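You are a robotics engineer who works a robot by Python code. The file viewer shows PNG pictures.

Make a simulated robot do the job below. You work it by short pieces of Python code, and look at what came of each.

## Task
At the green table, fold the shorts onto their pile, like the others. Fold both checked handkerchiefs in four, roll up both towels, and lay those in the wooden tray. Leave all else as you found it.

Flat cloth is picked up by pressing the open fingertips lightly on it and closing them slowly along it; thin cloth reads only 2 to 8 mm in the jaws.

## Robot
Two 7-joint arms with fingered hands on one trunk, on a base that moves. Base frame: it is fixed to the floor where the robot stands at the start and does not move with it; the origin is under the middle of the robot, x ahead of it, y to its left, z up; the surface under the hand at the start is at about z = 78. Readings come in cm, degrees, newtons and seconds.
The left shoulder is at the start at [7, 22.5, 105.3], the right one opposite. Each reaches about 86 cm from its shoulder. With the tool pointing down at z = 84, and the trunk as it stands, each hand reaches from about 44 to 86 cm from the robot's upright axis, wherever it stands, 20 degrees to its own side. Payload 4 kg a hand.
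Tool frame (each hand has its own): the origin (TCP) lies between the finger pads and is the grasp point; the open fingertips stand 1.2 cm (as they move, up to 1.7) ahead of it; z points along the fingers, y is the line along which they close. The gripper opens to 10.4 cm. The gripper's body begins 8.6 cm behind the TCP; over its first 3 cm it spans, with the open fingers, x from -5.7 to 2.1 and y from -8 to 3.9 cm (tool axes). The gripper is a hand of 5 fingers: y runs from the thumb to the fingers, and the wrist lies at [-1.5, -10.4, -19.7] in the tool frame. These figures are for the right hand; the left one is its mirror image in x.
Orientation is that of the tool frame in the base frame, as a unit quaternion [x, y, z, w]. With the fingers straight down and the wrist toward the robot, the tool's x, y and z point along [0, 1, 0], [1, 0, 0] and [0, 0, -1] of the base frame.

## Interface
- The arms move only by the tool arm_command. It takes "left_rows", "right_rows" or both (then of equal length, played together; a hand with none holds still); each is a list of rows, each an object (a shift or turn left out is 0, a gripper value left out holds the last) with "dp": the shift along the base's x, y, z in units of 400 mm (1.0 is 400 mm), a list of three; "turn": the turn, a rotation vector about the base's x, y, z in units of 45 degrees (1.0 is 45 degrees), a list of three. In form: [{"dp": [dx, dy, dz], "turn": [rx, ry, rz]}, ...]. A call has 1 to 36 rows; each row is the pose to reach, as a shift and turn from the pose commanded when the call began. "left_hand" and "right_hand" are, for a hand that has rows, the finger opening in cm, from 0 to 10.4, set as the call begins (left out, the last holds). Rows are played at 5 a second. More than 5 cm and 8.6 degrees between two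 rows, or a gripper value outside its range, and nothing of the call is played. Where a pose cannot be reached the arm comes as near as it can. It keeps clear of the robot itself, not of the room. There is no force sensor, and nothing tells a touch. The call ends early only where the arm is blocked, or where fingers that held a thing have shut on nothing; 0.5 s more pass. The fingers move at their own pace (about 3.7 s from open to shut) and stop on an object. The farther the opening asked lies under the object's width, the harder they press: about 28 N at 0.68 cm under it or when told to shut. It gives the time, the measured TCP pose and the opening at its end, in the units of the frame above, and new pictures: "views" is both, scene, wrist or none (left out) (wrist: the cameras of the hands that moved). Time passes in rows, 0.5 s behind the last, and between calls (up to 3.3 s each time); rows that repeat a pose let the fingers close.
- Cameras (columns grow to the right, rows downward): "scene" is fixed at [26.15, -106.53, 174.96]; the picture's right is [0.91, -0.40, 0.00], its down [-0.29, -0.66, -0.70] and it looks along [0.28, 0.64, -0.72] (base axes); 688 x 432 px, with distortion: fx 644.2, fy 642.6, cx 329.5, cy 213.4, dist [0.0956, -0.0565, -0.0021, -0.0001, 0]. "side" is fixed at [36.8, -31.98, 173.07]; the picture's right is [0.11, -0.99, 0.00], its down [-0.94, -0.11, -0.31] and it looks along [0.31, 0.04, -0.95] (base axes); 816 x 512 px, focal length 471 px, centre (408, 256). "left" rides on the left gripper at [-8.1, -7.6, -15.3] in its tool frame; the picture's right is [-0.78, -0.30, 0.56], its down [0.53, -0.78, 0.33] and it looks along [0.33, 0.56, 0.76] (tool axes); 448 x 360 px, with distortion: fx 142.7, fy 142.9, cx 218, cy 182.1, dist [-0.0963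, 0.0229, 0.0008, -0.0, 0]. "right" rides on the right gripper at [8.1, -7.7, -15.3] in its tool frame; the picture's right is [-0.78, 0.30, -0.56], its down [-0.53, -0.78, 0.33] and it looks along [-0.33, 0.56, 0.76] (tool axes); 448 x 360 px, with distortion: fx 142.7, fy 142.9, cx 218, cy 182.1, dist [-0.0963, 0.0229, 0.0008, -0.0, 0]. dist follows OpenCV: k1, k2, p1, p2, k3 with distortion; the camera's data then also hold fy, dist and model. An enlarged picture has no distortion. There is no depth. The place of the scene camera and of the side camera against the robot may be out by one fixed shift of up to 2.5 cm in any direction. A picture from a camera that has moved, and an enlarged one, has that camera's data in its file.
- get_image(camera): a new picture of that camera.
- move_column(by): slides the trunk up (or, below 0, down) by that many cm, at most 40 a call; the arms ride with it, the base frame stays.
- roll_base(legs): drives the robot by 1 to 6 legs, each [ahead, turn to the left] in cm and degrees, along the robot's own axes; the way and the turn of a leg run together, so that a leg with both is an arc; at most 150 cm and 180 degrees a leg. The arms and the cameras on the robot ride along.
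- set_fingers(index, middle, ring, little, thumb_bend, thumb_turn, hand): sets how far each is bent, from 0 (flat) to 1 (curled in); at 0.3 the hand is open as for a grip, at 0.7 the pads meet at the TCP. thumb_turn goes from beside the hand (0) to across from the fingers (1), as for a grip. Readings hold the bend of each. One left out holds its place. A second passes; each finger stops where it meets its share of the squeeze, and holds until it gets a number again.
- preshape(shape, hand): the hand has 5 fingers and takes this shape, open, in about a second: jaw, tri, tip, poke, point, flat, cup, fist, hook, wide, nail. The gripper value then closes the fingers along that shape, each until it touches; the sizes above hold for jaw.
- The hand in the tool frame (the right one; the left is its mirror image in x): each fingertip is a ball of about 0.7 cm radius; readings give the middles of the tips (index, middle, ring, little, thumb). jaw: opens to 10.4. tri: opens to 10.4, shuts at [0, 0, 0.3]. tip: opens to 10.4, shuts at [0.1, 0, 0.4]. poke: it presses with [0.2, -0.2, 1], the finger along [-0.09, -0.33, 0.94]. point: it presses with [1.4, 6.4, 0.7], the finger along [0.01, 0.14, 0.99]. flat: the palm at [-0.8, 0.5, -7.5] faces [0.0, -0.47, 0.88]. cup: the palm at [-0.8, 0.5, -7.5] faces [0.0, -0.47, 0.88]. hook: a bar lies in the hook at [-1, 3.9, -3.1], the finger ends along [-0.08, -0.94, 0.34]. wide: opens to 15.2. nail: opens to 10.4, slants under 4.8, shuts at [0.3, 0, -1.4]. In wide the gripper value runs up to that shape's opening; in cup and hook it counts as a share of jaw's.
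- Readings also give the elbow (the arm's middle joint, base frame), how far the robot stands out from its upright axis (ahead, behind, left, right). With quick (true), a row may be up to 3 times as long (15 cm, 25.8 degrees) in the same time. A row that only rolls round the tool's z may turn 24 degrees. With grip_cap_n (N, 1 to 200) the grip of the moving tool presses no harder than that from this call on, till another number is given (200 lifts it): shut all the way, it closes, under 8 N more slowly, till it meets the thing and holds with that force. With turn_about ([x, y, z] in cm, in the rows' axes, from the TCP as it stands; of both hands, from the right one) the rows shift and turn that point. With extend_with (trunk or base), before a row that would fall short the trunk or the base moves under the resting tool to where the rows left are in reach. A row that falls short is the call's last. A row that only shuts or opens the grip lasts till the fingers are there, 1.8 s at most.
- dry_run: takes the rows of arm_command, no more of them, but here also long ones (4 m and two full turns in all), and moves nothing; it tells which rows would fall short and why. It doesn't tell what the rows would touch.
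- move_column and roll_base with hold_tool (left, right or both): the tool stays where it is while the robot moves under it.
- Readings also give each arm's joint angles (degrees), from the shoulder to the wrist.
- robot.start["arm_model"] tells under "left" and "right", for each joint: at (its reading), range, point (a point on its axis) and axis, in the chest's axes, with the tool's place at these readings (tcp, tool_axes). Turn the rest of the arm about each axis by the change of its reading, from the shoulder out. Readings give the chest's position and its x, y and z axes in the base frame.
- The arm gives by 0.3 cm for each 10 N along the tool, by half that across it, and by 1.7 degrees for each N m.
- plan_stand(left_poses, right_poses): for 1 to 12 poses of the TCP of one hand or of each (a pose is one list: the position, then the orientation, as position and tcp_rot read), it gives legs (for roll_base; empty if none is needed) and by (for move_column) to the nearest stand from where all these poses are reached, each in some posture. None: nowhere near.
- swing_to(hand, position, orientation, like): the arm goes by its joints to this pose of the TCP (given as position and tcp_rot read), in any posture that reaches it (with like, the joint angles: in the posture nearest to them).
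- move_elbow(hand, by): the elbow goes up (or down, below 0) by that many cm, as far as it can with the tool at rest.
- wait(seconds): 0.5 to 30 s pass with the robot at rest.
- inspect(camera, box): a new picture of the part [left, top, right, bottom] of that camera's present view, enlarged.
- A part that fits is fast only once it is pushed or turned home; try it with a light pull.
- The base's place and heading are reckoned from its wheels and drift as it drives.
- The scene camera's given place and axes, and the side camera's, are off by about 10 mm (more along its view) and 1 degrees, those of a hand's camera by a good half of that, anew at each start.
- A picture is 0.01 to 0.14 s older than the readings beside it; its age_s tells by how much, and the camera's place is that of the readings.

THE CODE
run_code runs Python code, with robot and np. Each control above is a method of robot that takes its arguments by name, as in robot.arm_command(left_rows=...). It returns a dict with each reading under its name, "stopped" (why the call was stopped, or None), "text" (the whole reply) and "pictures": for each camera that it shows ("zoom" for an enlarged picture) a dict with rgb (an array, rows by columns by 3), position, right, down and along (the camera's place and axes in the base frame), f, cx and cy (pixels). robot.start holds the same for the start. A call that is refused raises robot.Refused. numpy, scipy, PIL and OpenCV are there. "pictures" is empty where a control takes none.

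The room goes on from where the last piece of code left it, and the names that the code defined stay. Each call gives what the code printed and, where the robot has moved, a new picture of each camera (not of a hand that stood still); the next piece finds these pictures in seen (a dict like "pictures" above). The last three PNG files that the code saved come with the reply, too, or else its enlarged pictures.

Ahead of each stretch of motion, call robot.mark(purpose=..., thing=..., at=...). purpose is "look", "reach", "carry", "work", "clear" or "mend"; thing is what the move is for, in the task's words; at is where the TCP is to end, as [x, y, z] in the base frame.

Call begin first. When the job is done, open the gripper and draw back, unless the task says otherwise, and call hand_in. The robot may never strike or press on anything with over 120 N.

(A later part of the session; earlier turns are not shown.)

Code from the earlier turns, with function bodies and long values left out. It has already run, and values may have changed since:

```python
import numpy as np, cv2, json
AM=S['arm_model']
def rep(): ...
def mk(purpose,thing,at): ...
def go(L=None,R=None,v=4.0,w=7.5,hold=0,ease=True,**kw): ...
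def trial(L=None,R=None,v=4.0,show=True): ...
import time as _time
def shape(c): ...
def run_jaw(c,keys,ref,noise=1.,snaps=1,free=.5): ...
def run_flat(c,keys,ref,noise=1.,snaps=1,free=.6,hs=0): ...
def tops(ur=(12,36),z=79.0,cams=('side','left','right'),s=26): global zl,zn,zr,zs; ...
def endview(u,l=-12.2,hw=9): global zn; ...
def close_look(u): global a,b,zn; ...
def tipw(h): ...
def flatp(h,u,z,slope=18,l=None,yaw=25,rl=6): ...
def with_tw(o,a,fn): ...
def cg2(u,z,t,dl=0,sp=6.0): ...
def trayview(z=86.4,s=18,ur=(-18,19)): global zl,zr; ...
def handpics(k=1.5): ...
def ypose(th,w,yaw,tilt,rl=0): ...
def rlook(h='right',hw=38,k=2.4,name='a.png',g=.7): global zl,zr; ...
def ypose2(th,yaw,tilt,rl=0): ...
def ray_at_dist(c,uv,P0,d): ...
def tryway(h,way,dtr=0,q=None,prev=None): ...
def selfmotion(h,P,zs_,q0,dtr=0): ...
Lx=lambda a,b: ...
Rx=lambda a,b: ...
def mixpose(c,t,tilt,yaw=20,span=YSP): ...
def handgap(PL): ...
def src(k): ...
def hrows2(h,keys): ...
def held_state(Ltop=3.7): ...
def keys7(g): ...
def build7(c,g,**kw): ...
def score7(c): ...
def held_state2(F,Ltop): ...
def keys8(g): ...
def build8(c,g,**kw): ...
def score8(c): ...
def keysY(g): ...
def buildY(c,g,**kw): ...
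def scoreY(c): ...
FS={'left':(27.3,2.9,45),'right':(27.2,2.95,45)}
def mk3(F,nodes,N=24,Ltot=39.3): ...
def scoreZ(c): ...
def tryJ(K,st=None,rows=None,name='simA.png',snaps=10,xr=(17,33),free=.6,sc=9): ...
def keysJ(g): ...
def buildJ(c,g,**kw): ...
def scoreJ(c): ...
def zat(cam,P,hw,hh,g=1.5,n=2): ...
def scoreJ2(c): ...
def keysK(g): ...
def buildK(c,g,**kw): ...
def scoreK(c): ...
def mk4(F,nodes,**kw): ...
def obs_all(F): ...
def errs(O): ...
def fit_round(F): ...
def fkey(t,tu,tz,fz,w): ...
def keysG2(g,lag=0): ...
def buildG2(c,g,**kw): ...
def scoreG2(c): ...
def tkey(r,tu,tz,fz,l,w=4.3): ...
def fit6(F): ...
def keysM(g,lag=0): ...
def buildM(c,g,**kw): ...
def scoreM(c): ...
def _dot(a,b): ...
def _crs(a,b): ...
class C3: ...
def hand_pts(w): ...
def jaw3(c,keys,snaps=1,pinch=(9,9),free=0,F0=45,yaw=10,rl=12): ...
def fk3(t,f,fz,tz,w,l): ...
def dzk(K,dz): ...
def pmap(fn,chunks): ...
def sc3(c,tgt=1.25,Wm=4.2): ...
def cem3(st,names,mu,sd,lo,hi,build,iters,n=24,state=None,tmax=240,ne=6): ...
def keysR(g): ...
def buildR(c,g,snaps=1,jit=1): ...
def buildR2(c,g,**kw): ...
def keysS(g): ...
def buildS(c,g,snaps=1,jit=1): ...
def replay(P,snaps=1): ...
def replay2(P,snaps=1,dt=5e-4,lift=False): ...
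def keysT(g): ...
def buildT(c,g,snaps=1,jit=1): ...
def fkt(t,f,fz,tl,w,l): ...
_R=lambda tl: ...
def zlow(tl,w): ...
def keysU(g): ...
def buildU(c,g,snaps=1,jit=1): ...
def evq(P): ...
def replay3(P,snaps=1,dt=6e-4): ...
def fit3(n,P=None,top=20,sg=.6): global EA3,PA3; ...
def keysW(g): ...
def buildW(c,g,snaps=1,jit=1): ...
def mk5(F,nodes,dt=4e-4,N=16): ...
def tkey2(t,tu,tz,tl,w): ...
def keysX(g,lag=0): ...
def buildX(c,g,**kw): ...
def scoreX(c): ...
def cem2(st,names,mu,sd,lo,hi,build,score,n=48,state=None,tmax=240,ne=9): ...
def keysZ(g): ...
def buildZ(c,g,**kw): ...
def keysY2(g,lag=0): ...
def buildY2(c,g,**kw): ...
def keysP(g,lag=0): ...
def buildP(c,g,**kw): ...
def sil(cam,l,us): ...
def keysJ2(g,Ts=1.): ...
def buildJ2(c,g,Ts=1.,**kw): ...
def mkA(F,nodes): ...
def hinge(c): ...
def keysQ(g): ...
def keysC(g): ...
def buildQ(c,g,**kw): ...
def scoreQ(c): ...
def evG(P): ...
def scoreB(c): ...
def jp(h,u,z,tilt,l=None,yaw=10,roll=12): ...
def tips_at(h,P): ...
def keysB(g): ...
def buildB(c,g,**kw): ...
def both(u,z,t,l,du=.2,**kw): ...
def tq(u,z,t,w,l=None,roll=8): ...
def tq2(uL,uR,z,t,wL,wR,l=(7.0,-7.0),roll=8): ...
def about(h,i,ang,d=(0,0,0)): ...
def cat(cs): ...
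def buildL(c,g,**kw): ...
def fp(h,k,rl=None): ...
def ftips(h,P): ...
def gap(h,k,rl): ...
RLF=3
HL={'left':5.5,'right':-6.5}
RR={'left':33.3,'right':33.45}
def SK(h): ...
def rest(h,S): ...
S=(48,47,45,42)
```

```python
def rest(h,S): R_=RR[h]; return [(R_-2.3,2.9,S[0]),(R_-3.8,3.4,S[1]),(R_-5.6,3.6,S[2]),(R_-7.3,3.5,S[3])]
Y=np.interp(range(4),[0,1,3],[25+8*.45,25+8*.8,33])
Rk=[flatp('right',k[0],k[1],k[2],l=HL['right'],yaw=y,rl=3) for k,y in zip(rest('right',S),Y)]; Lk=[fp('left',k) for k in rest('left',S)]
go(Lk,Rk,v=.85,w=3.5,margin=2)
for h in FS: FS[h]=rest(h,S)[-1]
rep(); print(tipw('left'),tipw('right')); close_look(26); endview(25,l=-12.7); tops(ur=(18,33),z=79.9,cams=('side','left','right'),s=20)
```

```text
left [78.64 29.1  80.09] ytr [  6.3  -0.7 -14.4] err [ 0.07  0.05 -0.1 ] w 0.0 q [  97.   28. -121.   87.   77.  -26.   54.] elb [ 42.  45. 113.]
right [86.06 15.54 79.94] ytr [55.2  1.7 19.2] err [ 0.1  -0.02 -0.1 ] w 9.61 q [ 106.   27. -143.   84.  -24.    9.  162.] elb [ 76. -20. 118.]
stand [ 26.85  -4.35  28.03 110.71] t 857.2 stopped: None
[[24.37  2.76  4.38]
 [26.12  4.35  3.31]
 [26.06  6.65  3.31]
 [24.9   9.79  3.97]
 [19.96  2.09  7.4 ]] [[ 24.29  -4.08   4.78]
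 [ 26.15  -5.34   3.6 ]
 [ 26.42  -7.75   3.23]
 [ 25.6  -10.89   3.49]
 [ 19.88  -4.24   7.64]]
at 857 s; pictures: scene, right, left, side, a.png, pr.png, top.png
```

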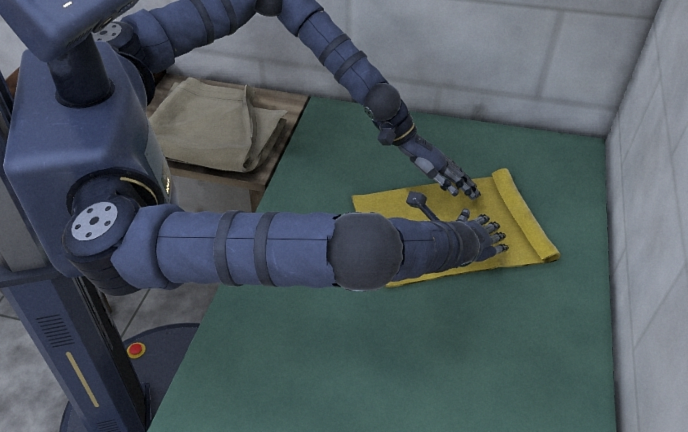

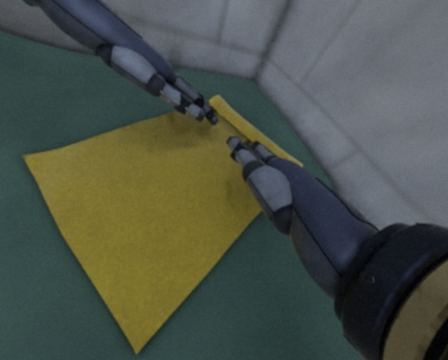

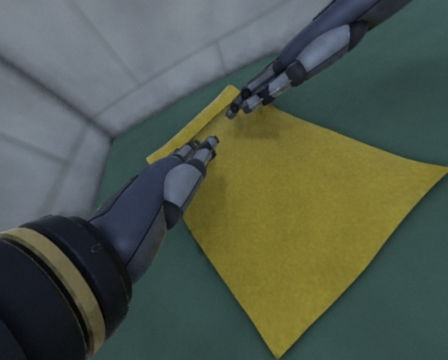

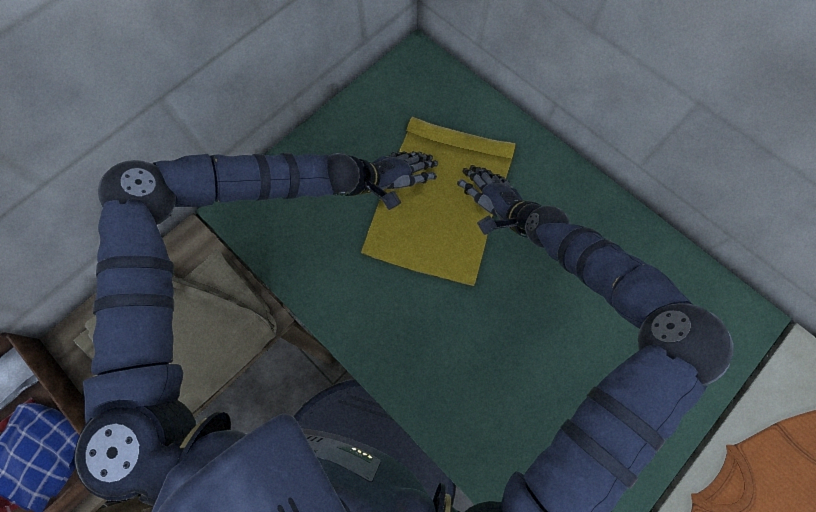

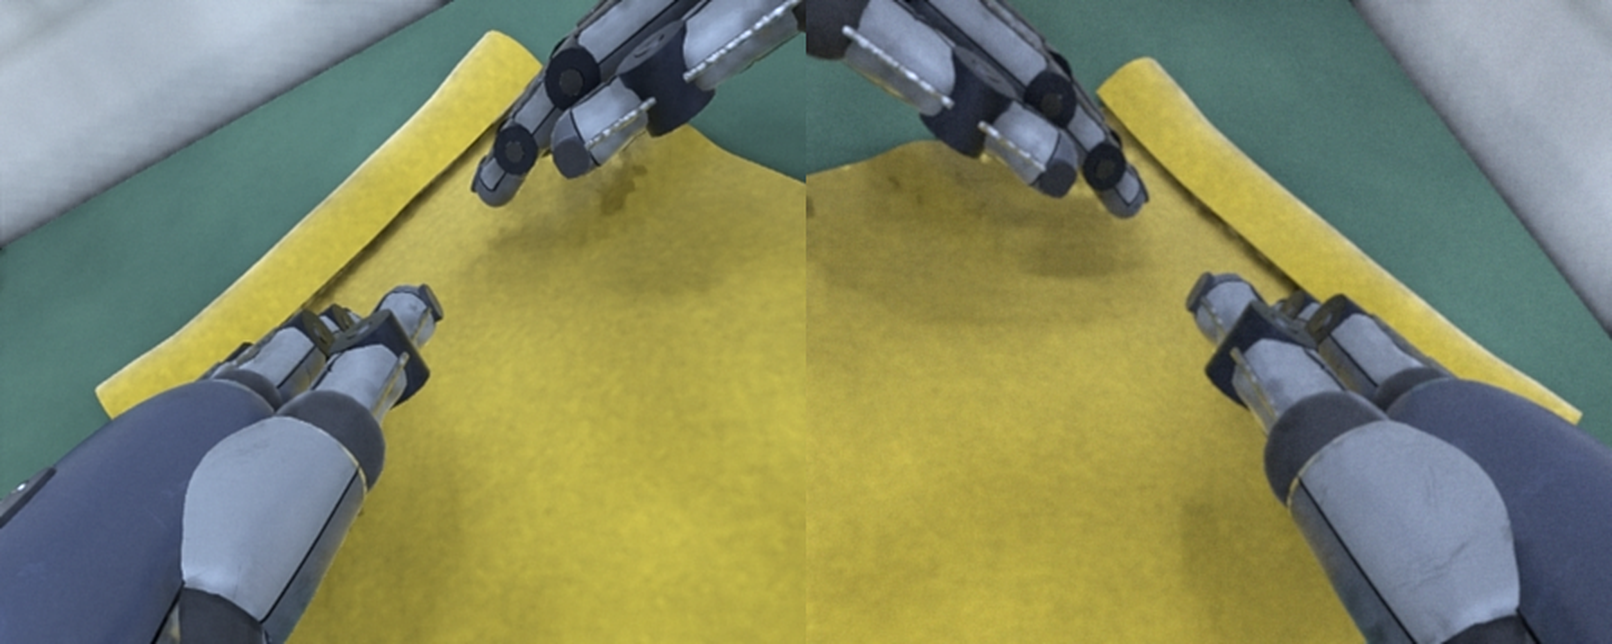

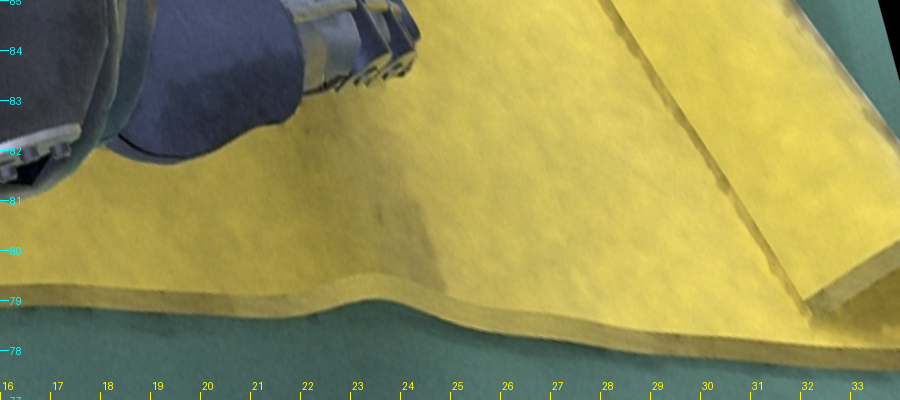

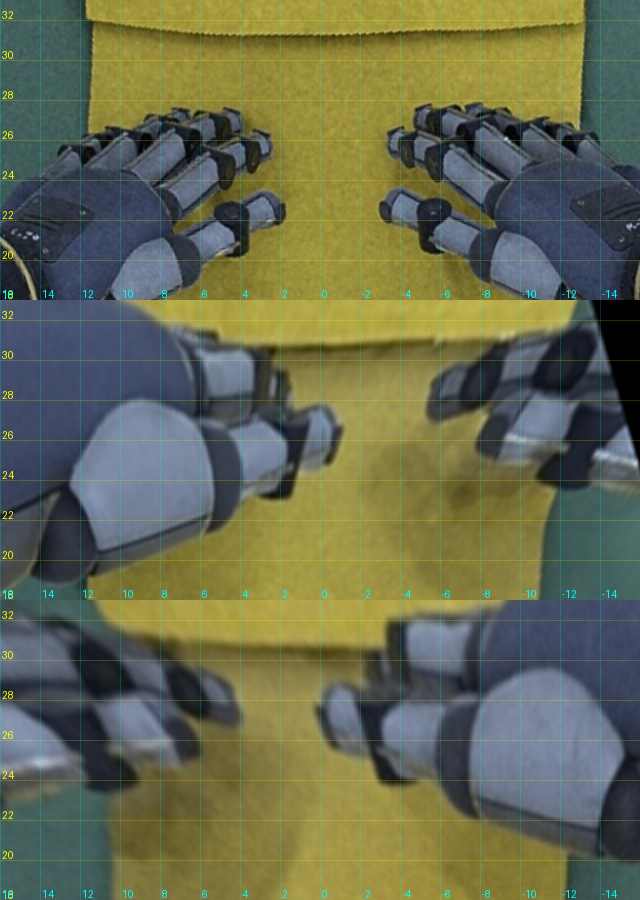

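```python
endview(33,l=-13.2); tops(ur=(27,40),z=79.0,cams=('side','left','right'),s=22)
n=700; rng=np.random.default_rng(5)
F=np.c_[rng.uniform(1.7,3.2,n),rng.uniform(.6,1.8,n),rng.uniform(.6,1.6,n),rng.uniform(0,.7,n)**1.5,rng.uniform(.3,.8,n),rng.choice([0,.5,1,1],n),rng.choice([.8,1.2,9,9],n)]
NM2=[(31.35,.72),(32.85,1.35),(34.35,2.0),(35.35,.75),(33.8,.225)]
def evF(F):
    c=mk5(F,NM2,N=17); c.tf=c.tf+c.kf*np.sign(c.tf)*.5*(np.abs(c.tf)>.3); c.run(.5,None,1); x0=c.x[:,0].real.copy(); o=[np.array(shape(c))]
    run_jaw(c,[(0,36.4,1.85,3,5.5),(.15,35.5,1.85,3,5.5),(.5,33.9,2.2,3,5.5),(.85,32.3,2.2,3,5.5),(1.0,32.3,2.2,3,5.5)],0,noise=0,free=0); o.append(np.array(shape(c))); sl=x0-c.x[:,0].real
    run_jaw(c,[(0,32.3,2.2,3,5.5),(.2,31.7,2.6,3.2,5.5),(.45,30.7,2.8,3.3,5.5),(.55,30.7,2.8,3.3,5.5)],0,noise=0,free=0); o.append(np.array(shape(c)))
    run_jaw(c,[(0,30.7,2.8,3.3,5.5),(.3,30.5,4.5,5,5.5)],0,noise=0,free=.3); o.append(np.array(shape(c))); R_=shape(c)[3]; c.capold=None
    run_flat(c,[(0,3.3,1.2,30),(.15,2.7,1.15,32),(.35,1.8,1.05,40),(.55,.76,1.0,47.5),(1.0,-1.3,2.35,49),(1.15,-1.3,2.35,49)],R_,noise=0,free=0); s=np.array(shape(c)); s[2:4]-=R_; o.append(s)
    run_flat(c,[(0,-1.3,2.35,49),(.25,-2.25,2.8,48),(.6,-3.75,3.3,47),(1.0,-5.55,3.5,45),(1.4,-7.25,3.4,42),(2.1,-7.25,3.4,42)],R_,noise=0,free=0); s=np.array(shape(c)); s[2:4]-=R_; o.append(s)
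    return np.concatenate([np.array(o)[:,[0,2,3,4]].reshape(-1,len(F)),sl[None]]).T
t0=_time.time(); O=np.concatenate(pmap(evF,[F[:n//2],F[n//2:]])); print(_time.time()-t0)
tg=np.array([200,31.2,35.5,2.1, 290,30.0,33.3,3.0, 360,28.2,32.2,2.9, 360,28.3,32.3,2.9, 450,-5.8,-2.15,3.0, 205,-2.1,2.2,2.2, .7])
sg_=np.array([25,.4,.4,.4, 35,.6,.6,.6, 20,.6,.6,.5, 20,.6,.6,.5, 45,.6,.6,.5, 70,1.5,1.5,1, .8])
err=(np.minimum(np.abs(np.nan_to_num(O,nan=1e3)-tg)/sg_,3.5)**2).sum(1); k=np.argsort(err)
for b in k[:14]: print(F[b].round(2).tolist(),round(err[b]),O[b,[0,4,8,12,16,20]].round().astype(int),O[b,[3,7,11,19]].round(1),O[b,[9,10,17,18,24]].round(1))
Ffit,kfit=F,k
```

```text
14.650885581970215
[2.41, 1.69, 1.19, 0.46, 0.76, 0.0, 9.0] 66 [203 299 359 238 347 488] [2.3 2.7 2.4 3.5] [28.  32.3 -6.3 -2.1  0.8]
[1.7, 1.76, 0.85, 0.28, 0.51, 1.0, 0.8] 88 [191 180 177 180 179 180] [1.8 1.8 2.4 2.3] [28.3 31.8 -5.2 -0.8  2.5]
[3.09, 1.12, 0.65, 0.52, 0.53, 1.0, 1.2] 90 [202 201 186 187 200 187] [2.2 2.1 2.2 2.1] [28.1 33.  -5.5 -0.6  2.6]
[2.75, 0.82, 0.74, 0.4, 0.47, 0.0, 0.8] 90 [203 201 202 202 202 202] [2.2 2.1 2.1 2.1] [28.  32.8 -5.7 -0.9  2.7]
[2.54, 1.76, 0.65, 0.37, 0.44, 0.0, 0.8] 90 [202 200 200 200 200 200] [2.1 2.  2.1 2. ] [27.9 32.6 -5.3 -0.7  2.8]
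[2.71, 1.33, 0.69, 0.42, 0.46, 0.5, 0.8] 91 [203 203 202 202 200 201] [2.2 2.2 2.1 2. ] [28.  32.6 -5.4 -0.6  2.8]
[2.57, 1.55, 0.61, 0.51, 0.4, 0.0, 1.2] 91 [204 203 202 202 201 202] [2.2 2.1 2.1 2.1] [28.  32.7 -5.5 -0.6  2.8]
[2.28, 1.25, 1.07, 0.5, 0.36, 0.5, 1.2] 91 [202 200 200 200 201 202] [2.1 2.  2.  2.1] [28.  32.8 -5.8 -1.   2.8]
[1.99, 1.7, 1.58, 0.21, 0.79, 0.0, 9.0] 92 [205 330 360 207 300 366] [2.2 2.2 2.5 3.4] [28.7 32.5 -5.7 -1.7  0.1]
[2.66, 1.34, 0.77, 0.55, 0.33, 1.0, 9.0] 92 [204 202 202 202 201 201] [2.2 2.1 2.1 2. ] [27.9 32.7 -5.4 -0.6  2.8]
[2.97, 1.48, 0.61, 0.45, 0.4, 0.5, 0.8] 92 [203 203 201 203 202 203] [2.2 2.2 2.1 2.1] [27.6 32.2 -5.4 -0.7  2.9]
[3.05, 1.14, 1.0, 0.2, 0.4, 1.0, 0.8] 92 [200 201 200 201 197 198] [2.2 2.1 2.  2. ] [27.9 32.7 -5.5 -0.6  2.7]
[2.26, 1.0, 0.73, 0.57, 0.38, 1.0, 0.8] 92 [199 198 198 198 197 199] [2.  1.9 2.  2. ] [28.1 32.8 -5.3 -0.6  2.8]
[2.74, 1.32, 0.95, 0.29, 0.34, 1.0, 1.2] 93 [203 200 201 201 202 202] [2.2 2.  2.  2.1] [27.8 32.8 -6.2 -1.2  2.6]
at 857 s; pictures: pr.png, top.png
```

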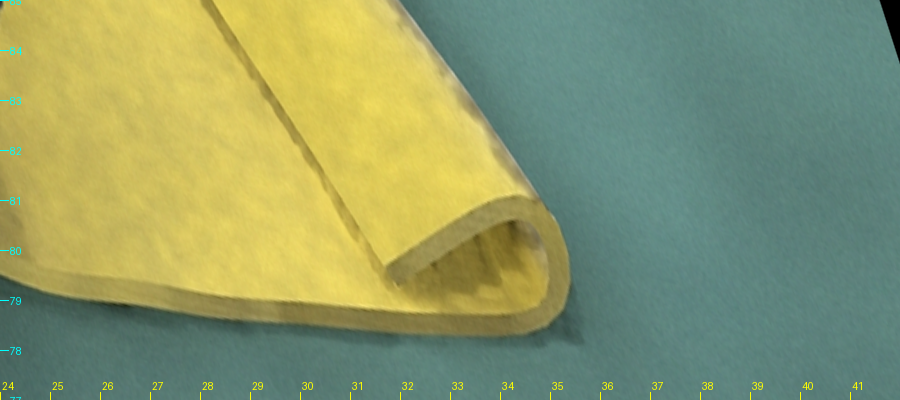

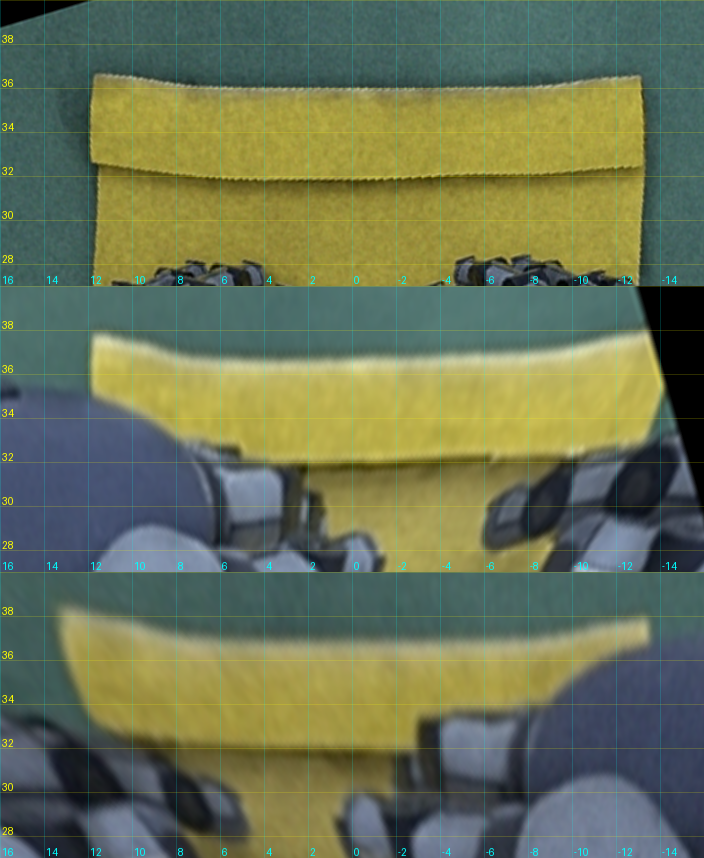

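```python
RR={'left':36.05,'right':36.1}; HL={'left':5.7,'right':-6.7}
mk('mend','roll up the yellow towel',fp('right',(38,1.2,42))[0])
K0=[(27.5,5.2,33),(33,5.8,27),(38.3,4.6,27)]
trial([fp('left',k) for k in K0],[fp('right',k) for k in K0],v=2.2)
go([fp('left',k) for k in K0],[fp('right',k) for k in K0],v=2.2,margin=2); rep()
def SH(h): R_=RR[h]; return [(R_+2.3,2.4,36),(R_+1.6,1.2,44),(R_+.6,1.15,48),(R_-1.4,2.05,50),(R_-3.0,2.4,50),(R_-4.4,2.75,49)]
trial([fp('left',k) for k in SH('left')],[fp('right',k) for k in SH('right')],v=.9)
```

```text
8 rows: right hand would fall short: row 2, 3, 4 (row 2: joint 3, 7 at its end (1 is at the shoulder); short by 0.9 cm and 7.0 degrees; another posture of the arm reaches the last pose; with extend_with the robot looks for a place from wh
    left [  92.   13. -131.   56.   98.   -8.   32.] [ 48.  39. 111.] (np.float64(8.4), 'elbow/wallL', 1)
    right [  96.   15. -142.   59.  -20.    2.  157.] [ 75. -12. 113.] (np.float64(11.8), 'cam/green', 7)
Traceback (most recent call last):
  File "code522", line 5, in <module>
    go([fp('left',k) for k in K0],[fp('right',k) for k in K0],v=2.2,margin=2); rep()
    ~~^^^^^^^^^^^^^^^^^^^^^^^^^^^^^^^^^^^^^^^^^^^^^^^^^^^^^^^^^^^^^^^^^^^^^^^
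  File "code9", line 70, in go
    return play(PL,**kw)
  File "code71", line 30, in play
    r=_play(PL,**kw)
  File "code27", line 14, in play
    if not t.startswith('every row is in reach'): raise Halt('dry run (%d rows): '%(b-a)+t)
                                                  ^^^^^^^^^^^^^^^^^^^^^^^^^^^^^^^^^^^^^^^^^
Halt: dry run (8 rows): right hand would fall short: row 2, 3, 4 (row 2: joint 3, 7 at its end (1 is at the shoulder); short by 0.9 cm and 7.0 degrees; another posture of the arm reaches the last pose; with extend_with the robot looks for a place from which the rows are in reach)
left fingertips at the last pose, as now bent (base frame): [[98.3, -35.4, 83.3], [100.5, -34.2, 82.7], [101.0, -31.9, 82.6], [100.3, -28.5, 82.9], [93.2, -34.9, 85.0]]
right fingertips at the last pose, as now bent (base frame): [[96.9, -42.1, 83.3], [98.4, -44.1, 82.7], [98.1, -46.4, 82.6], [96.2, -49.2, 82.9], [92.1, -40.5, 85.0]]
at 857 s; pictures: scene, side
```

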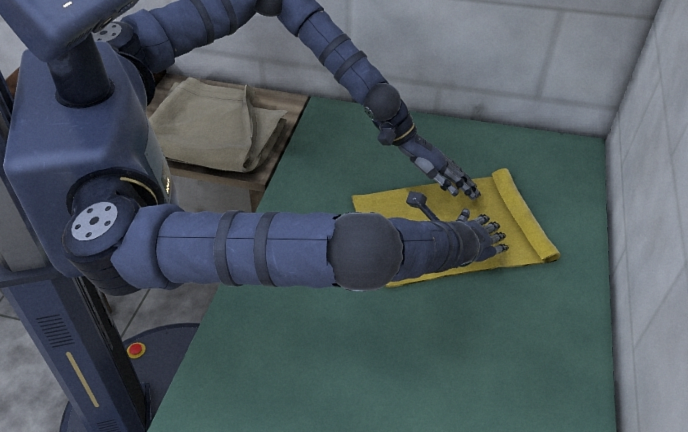

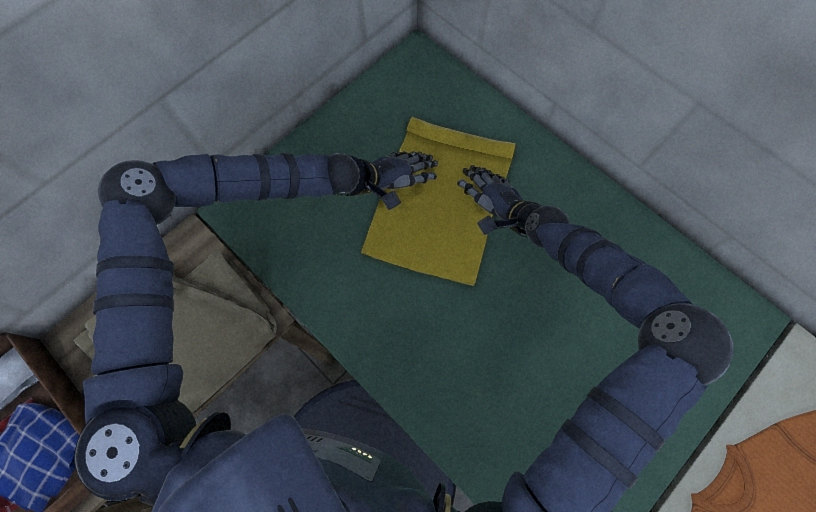

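```python
def fy(h,k,y): return flatp(h,k[0],k[1],k[2],l=HL[h],yaw=y,rl=RLF)
for KY in ([((27.5,5.2,30),34),((33,5.8,22),31),((38.3,4.6,24),25)],[((27,5.2,26),36),((31,5.8,18),33),((35,5.5,20),25)],[((27.5,5.2,33),33),((33,5.8,27),33),((38.3,4.6,27),33)]):
    trial(R=[fy('right',k,y) for k,y in KY],v=2.2)
```

```text
8 rows: every row is in reach
    right [  95.   16. -141.   60.  -25.   -2.  159.] [ 76. -13. 112.] (np.float64(10.6), 'cam/green', 7)
7 rows: every row is in reach
    right [  99.   18. -144.   73.  -20.  -14.  153.] [ 76. -14. 114.] (np.float64(9.1), 'wrist/green', 4)
8 rows: every row is in reach
    right [  86.   23. -119.   53.  -33.   15.  147.] [ 76. -16. 107.] (np.float64(11.0), 'wrist/green', 7)
at 857 s; pictures: scene, side
```

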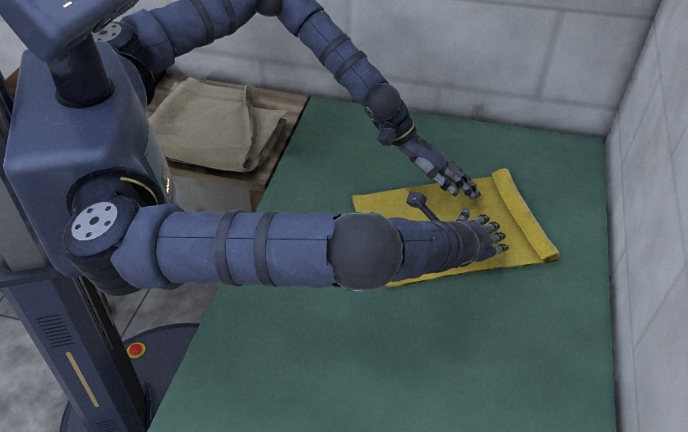

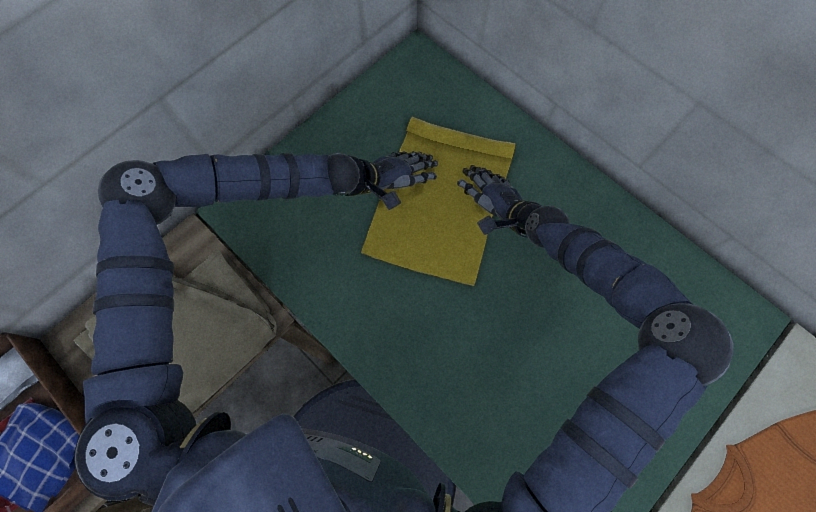

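```python
KY=[((27,5.2,26),36),((31,5.8,19),33),((35,5.5,21),25)]
go([fp('left',k) for k in ((27.5,5.2,35),(31,5.8,31),(35,5.5,30))],[fy('right',k,y) for k,y in KY],v=2.2,margin=2); rep()
LR=robot.move_elbow(hand='right',by=-7); print(LR['stopped']); rep()
def SH(h): R_=RR[h]; return [(R_+2.2,4.2,32),(R_+2.3,2.2,39),(R_+1.6,1.2,44),(R_+.6,1.15,48),(R_-1.4,2.05,50),(R_-3.0,2.4,50),(R_-4.4,2.75,49)]
trial([fp('left',k) for k in SH('left')],[fp('right',k) for k in SH('right')],v=.9)
```

```text
left [87.02 33.69 79.97] ytr [ 3.8 10.5 -9.8] err [ 0.07  0.06 -0.09] w 0.0 q [  91.   21. -120.   68.   78.  -17.   44.] elb [ 45.  43. 111.]
right [94.54 20.8  78.43] ytr [52.  19.1  6. ] err [ 0.13  0.02 -0.13] w 9.61 q [  97.   21. -139.   73.   -8.  -12.  137.] elb [ 76. -15. 113.]
stand [ 26.85  -4.36  28.03 110.75] t 859.5 stopped: None
None
left [87.01 33.69 79.98] ytr [ 3.8 10.5 -9.8] err [ 0.07  0.06 -0.08] w 0.0 q [  92.   21. -120.   68.   78.  -17.   45.] elb [ 45.  43. 111.]
right [94.49 20.75 78.43] ytr [51.9 18.9  6.1] err [ 0.08 -0.03 -0.13] w 9.61 q [  83.   30. -110.   73.   38.  -17.   68.] elb [ 76. -20. 106.]
stand [ 26.84  -4.34  28.03 110.64] t 861.2 stopped: None
14 rows: every row is in reach
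    left [  90.   21. -112.   63.  106.  -38.   22.] [ 46.  42. 110.] (np.float64(11.5), 'elbow/wallL', 13)
    right [ 106.   14. -147.   66.  -19.   23.  171.] [ 75. -12. 118.] (np.float64(10.9), 'cam/green', 0)
at 861 s; pictures: scene, right, left, side
```

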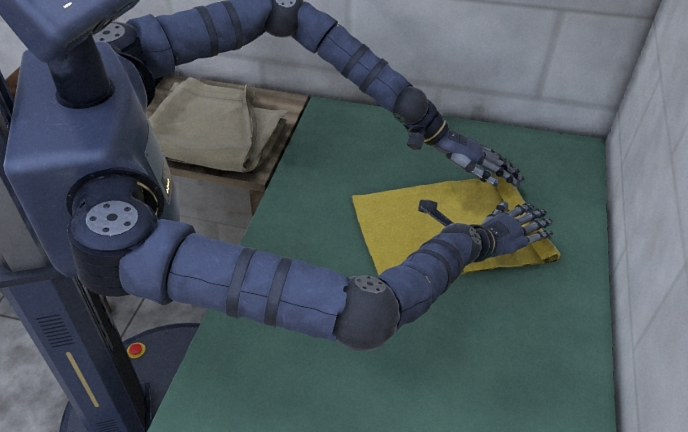

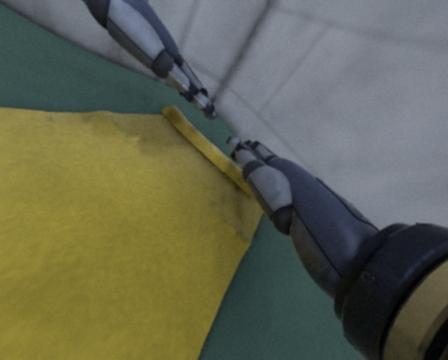

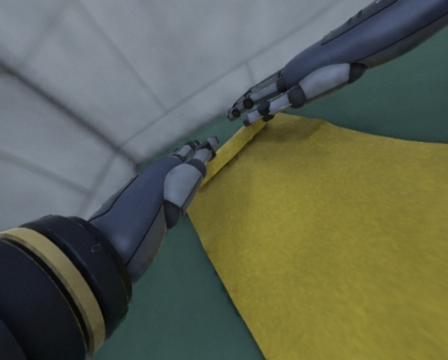

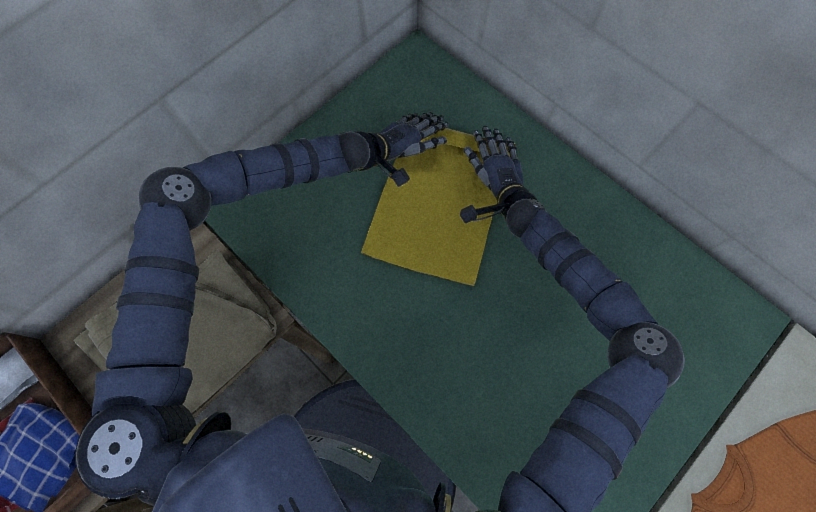

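```python
def SH(h): R_=RR[h]; return [(R_+.5,5.2,34),(R_+2.2,2.8,42),(R_+1.6,1.2,46),(R_+.6,1.15,48),(R_-1.4,2.05,50),(R_-3.0,2.4,50),(R_-4.4,2.75,49)]
for Y in ([25]*7,[16,16,22,25,25,25,25],[12,12,18,21,22,22,22],[18]*7):
    print(Y); trial(R=[fy('right',k,y) for k,y in zip(SH('right'),Y)],v=.9)
```

```text
[25, 25, 25, 25, 25, 25, 25]
14 rows: every row is in reach
    right [  97.   23. -125.   66.  122.  -31.   14.] [ 76. -16. 113.] (np.float64(11.7), 'cam/green', 0)
[16, 16, 22, 25, 25, 25, 25]
15 rows: every row is in reach
    right [  92.   26. -114.   66.  109.  -37.   19.] [ 76. -18. 111.] (np.float64(11.5), 'cam/green', 0)
[12, 12, 18, 21, 22, 22, 22]
15 rows: every row is in reach
    right [  91.   25. -111.   67.  100.  -39.   26.] [ 76. -18. 110.] (np.float64(11.4), 'cam/green', 0)
[18, 18, 18, 18, 18, 18, 18]
14 rows: every row is in reach
    right [  98.   21. -125.   68.  106.  -34.   32.] [ 76. -15. 114.] (np.float64(11.6), 'cam/green', 0)
at 861 s; pictures: scene, side
```

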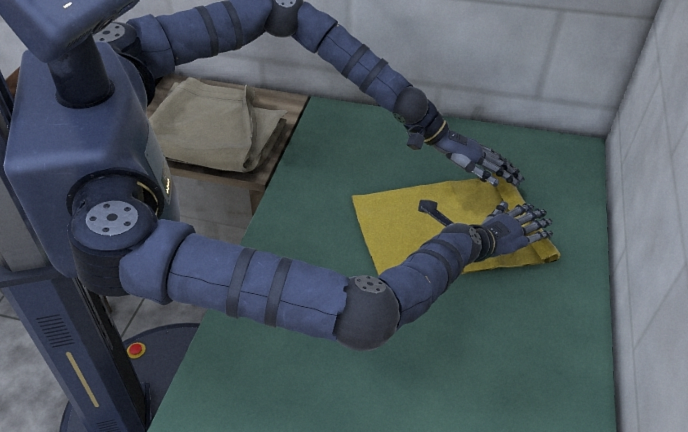

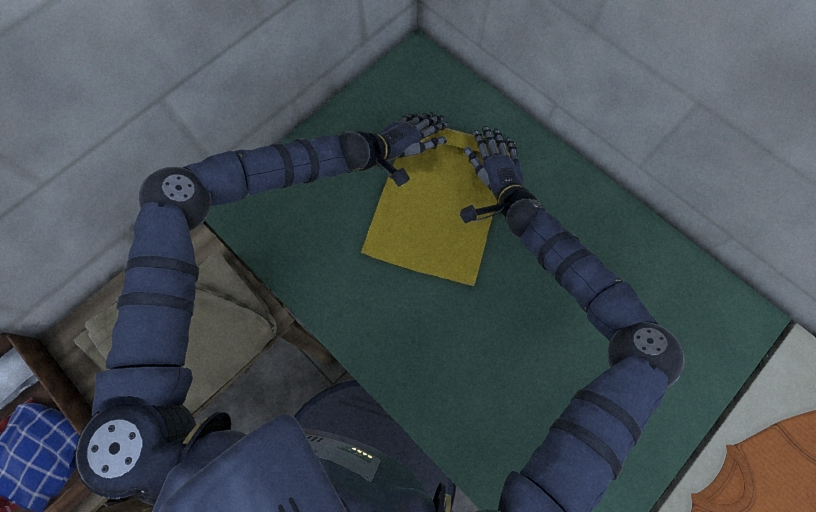

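```python
Y=[16,16,22,25,25]
mk('work','roll up the yellow towel',fp('right',SH('right')[-1])[0])
go([fp('left',k) for k in SH('left')[:5]],[fy('right',k,y) for k,y in zip(SH('right'),Y)],v=[1.5,1.3,.9,.7,.7],w=5,margin=2)
for h in FS: FS[h]=SH(h)[4]
def look(u,l=-13):
    close_look(u); endview(u-1,l=l); tops(ur=(u-9,u+6),z=79.7,cams=('side','left','right'),s=20)
rep(); print(tipw('left'),tipw('right')); look(32)
```

```text
left [86.1  33.23 80.11] ytr [  8.4  -8.6 -17. ] err [ 0.05  0.07 -0.1 ] w 0.0 q [  86.   15. -107.   48.  112.  -43.   10.] elb [ 48.  40. 108.]
right [93.06 19.92 80.03] ytr [46.6 -8.4 17.1] err [ 0.1  -0.1  -0.18] w 9.61 q [  86.   21. -105.   52.  110.  -44.    9.] elb [ 76. -15. 108.]
stand [ 26.84  -4.36  28.03 110.7 ] t 864.2 stopped: None
[[33.16  2.97  3.14]
 [34.73  4.59  1.97]
 [34.68  6.86  1.87]
 [33.63 10.    2.68]
 [29.21  2.29  6.75]] [[ 33.25  -4.03   3.22]
 [ 34.81  -5.57   1.95]
 [ 34.81  -8.03   1.81]
 [ 33.75 -11.02   2.51]
 [ 29.3   -3.47   6.65]]
at 864 s; pictures: scene, right, left, side, a.png, pr.png, top.png
```

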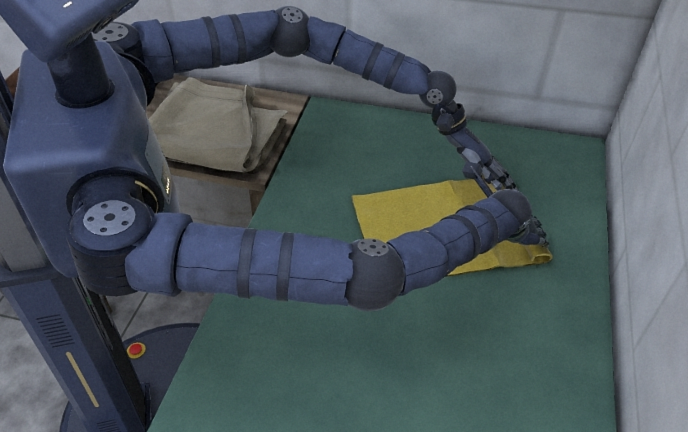

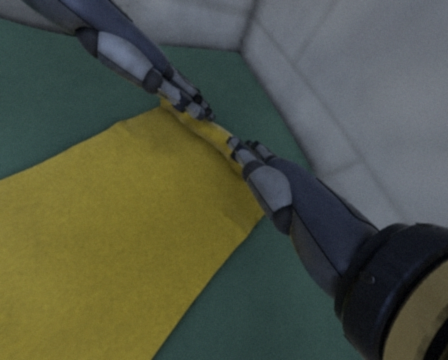

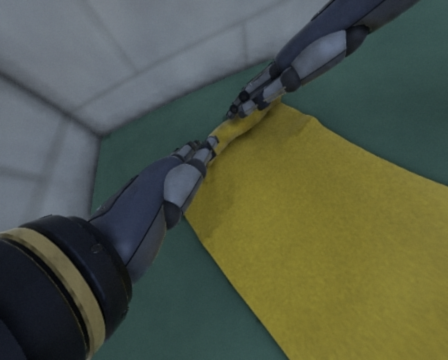

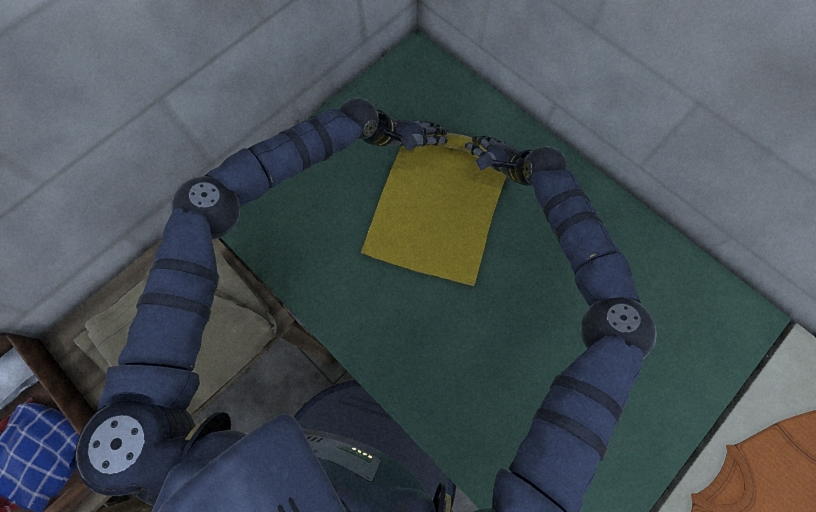

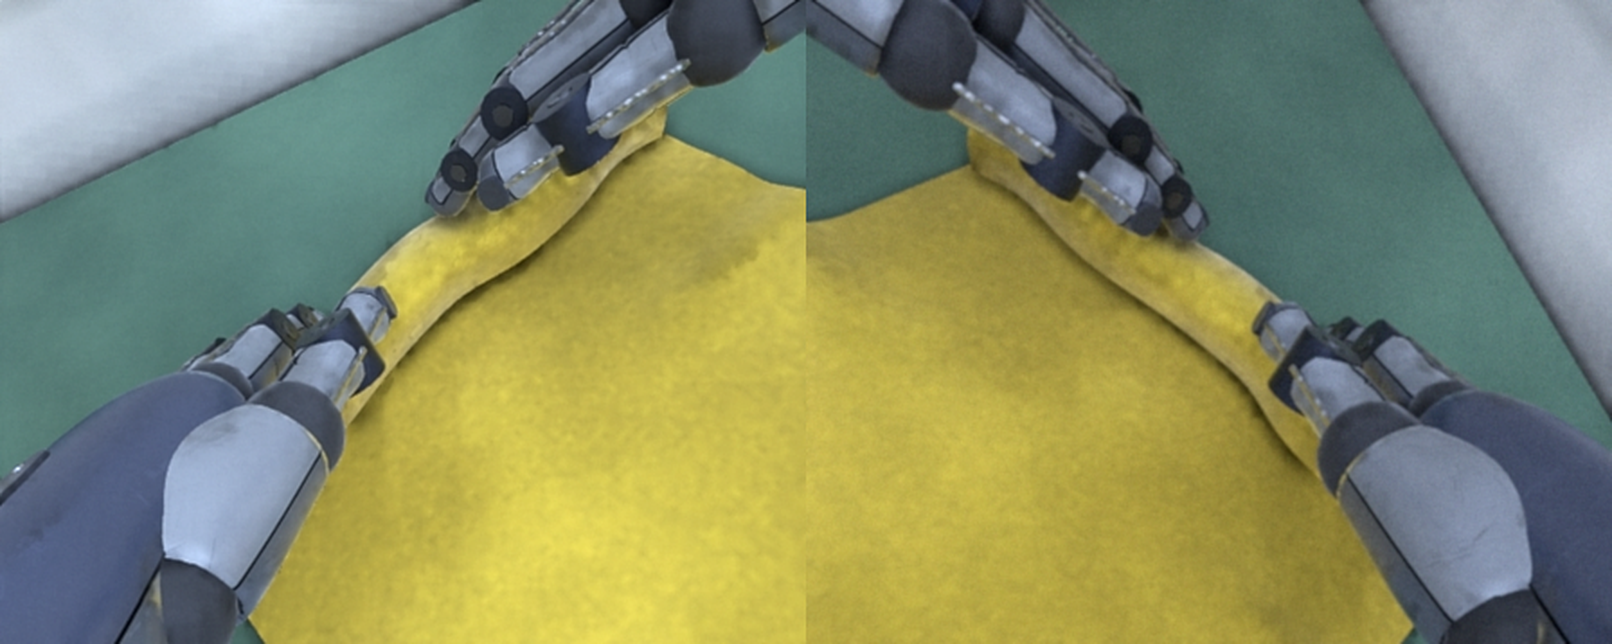

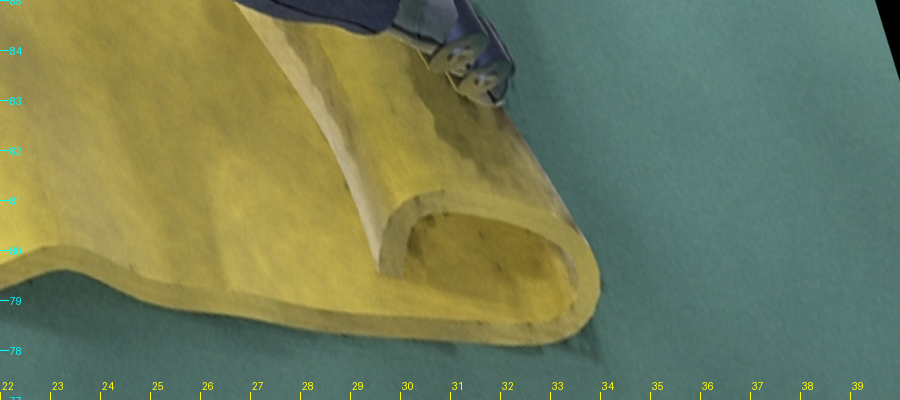

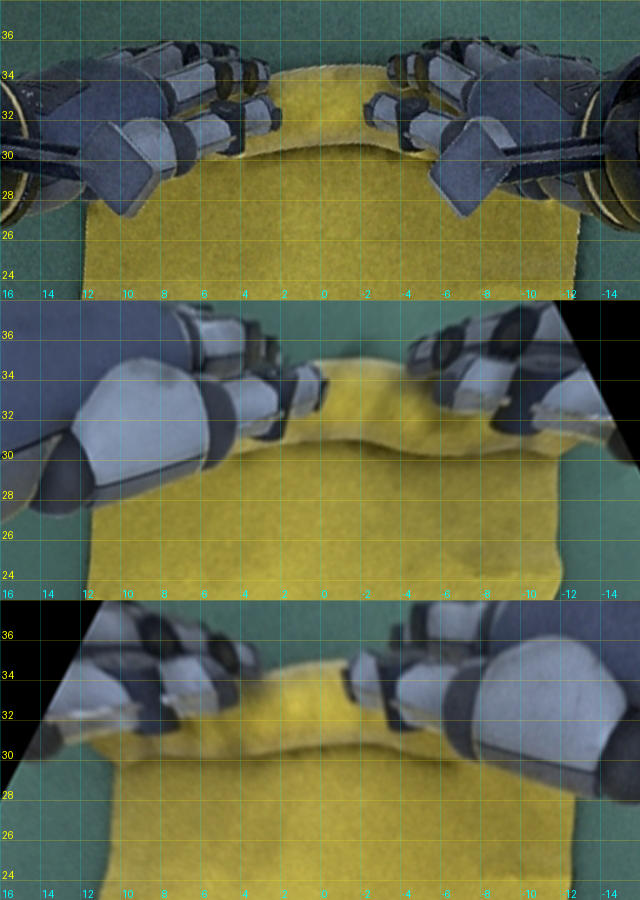

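```python
def fs(KL,KR=None,v=.7,w=3.5):
    KR=KR or KL; go([fp('left',k) for k in KL],[fp('right',k) for k in KR],v=v,w=w,margin=2); FS['left']=tuple(KL[-1]); FS['right']=tuple(KR[-1])
fs([(33.4,2.45,50),(32.3,2.7,50)])
rep(); print(tipw('left'),tipw('right')); look(30)
```

```text
left [84.04 32.16 80.74] ytr [  8.4  -8.6 -17. ] err [ 0.06  0.08 -0.12] w 0.0 q [  89.   20. -109.   59.  108.  -40.   18.] elb [ 46.  42. 109.]
right [90.89 18.88 80.69] ytr [46.6 -8.4 17.1] err [ 0.06 -0.03 -0.17] w 9.61 q [  88.   26. -107.   62.  106.  -41.   17.] elb [ 76. -18. 109.]
stand [ 26.84  -4.34  28.03 110.7 ] t 865.8 stopped: None
[[30.83  2.97  3.77]
 [32.41  4.59  2.6 ]
 [32.36  6.87  2.5 ]
 [31.3  10.01  3.31]
 [26.88  2.3   7.38]] [[ 30.84  -3.94   3.88]
 [ 32.4   -5.49   2.61]
 [ 32.4   -7.95   2.47]
 [ 31.35 -10.94   3.17]
 [ 26.89  -3.39   7.31]]
at 866 s; pictures: scene, right, left, side, a.png, pr.png, top.png
```

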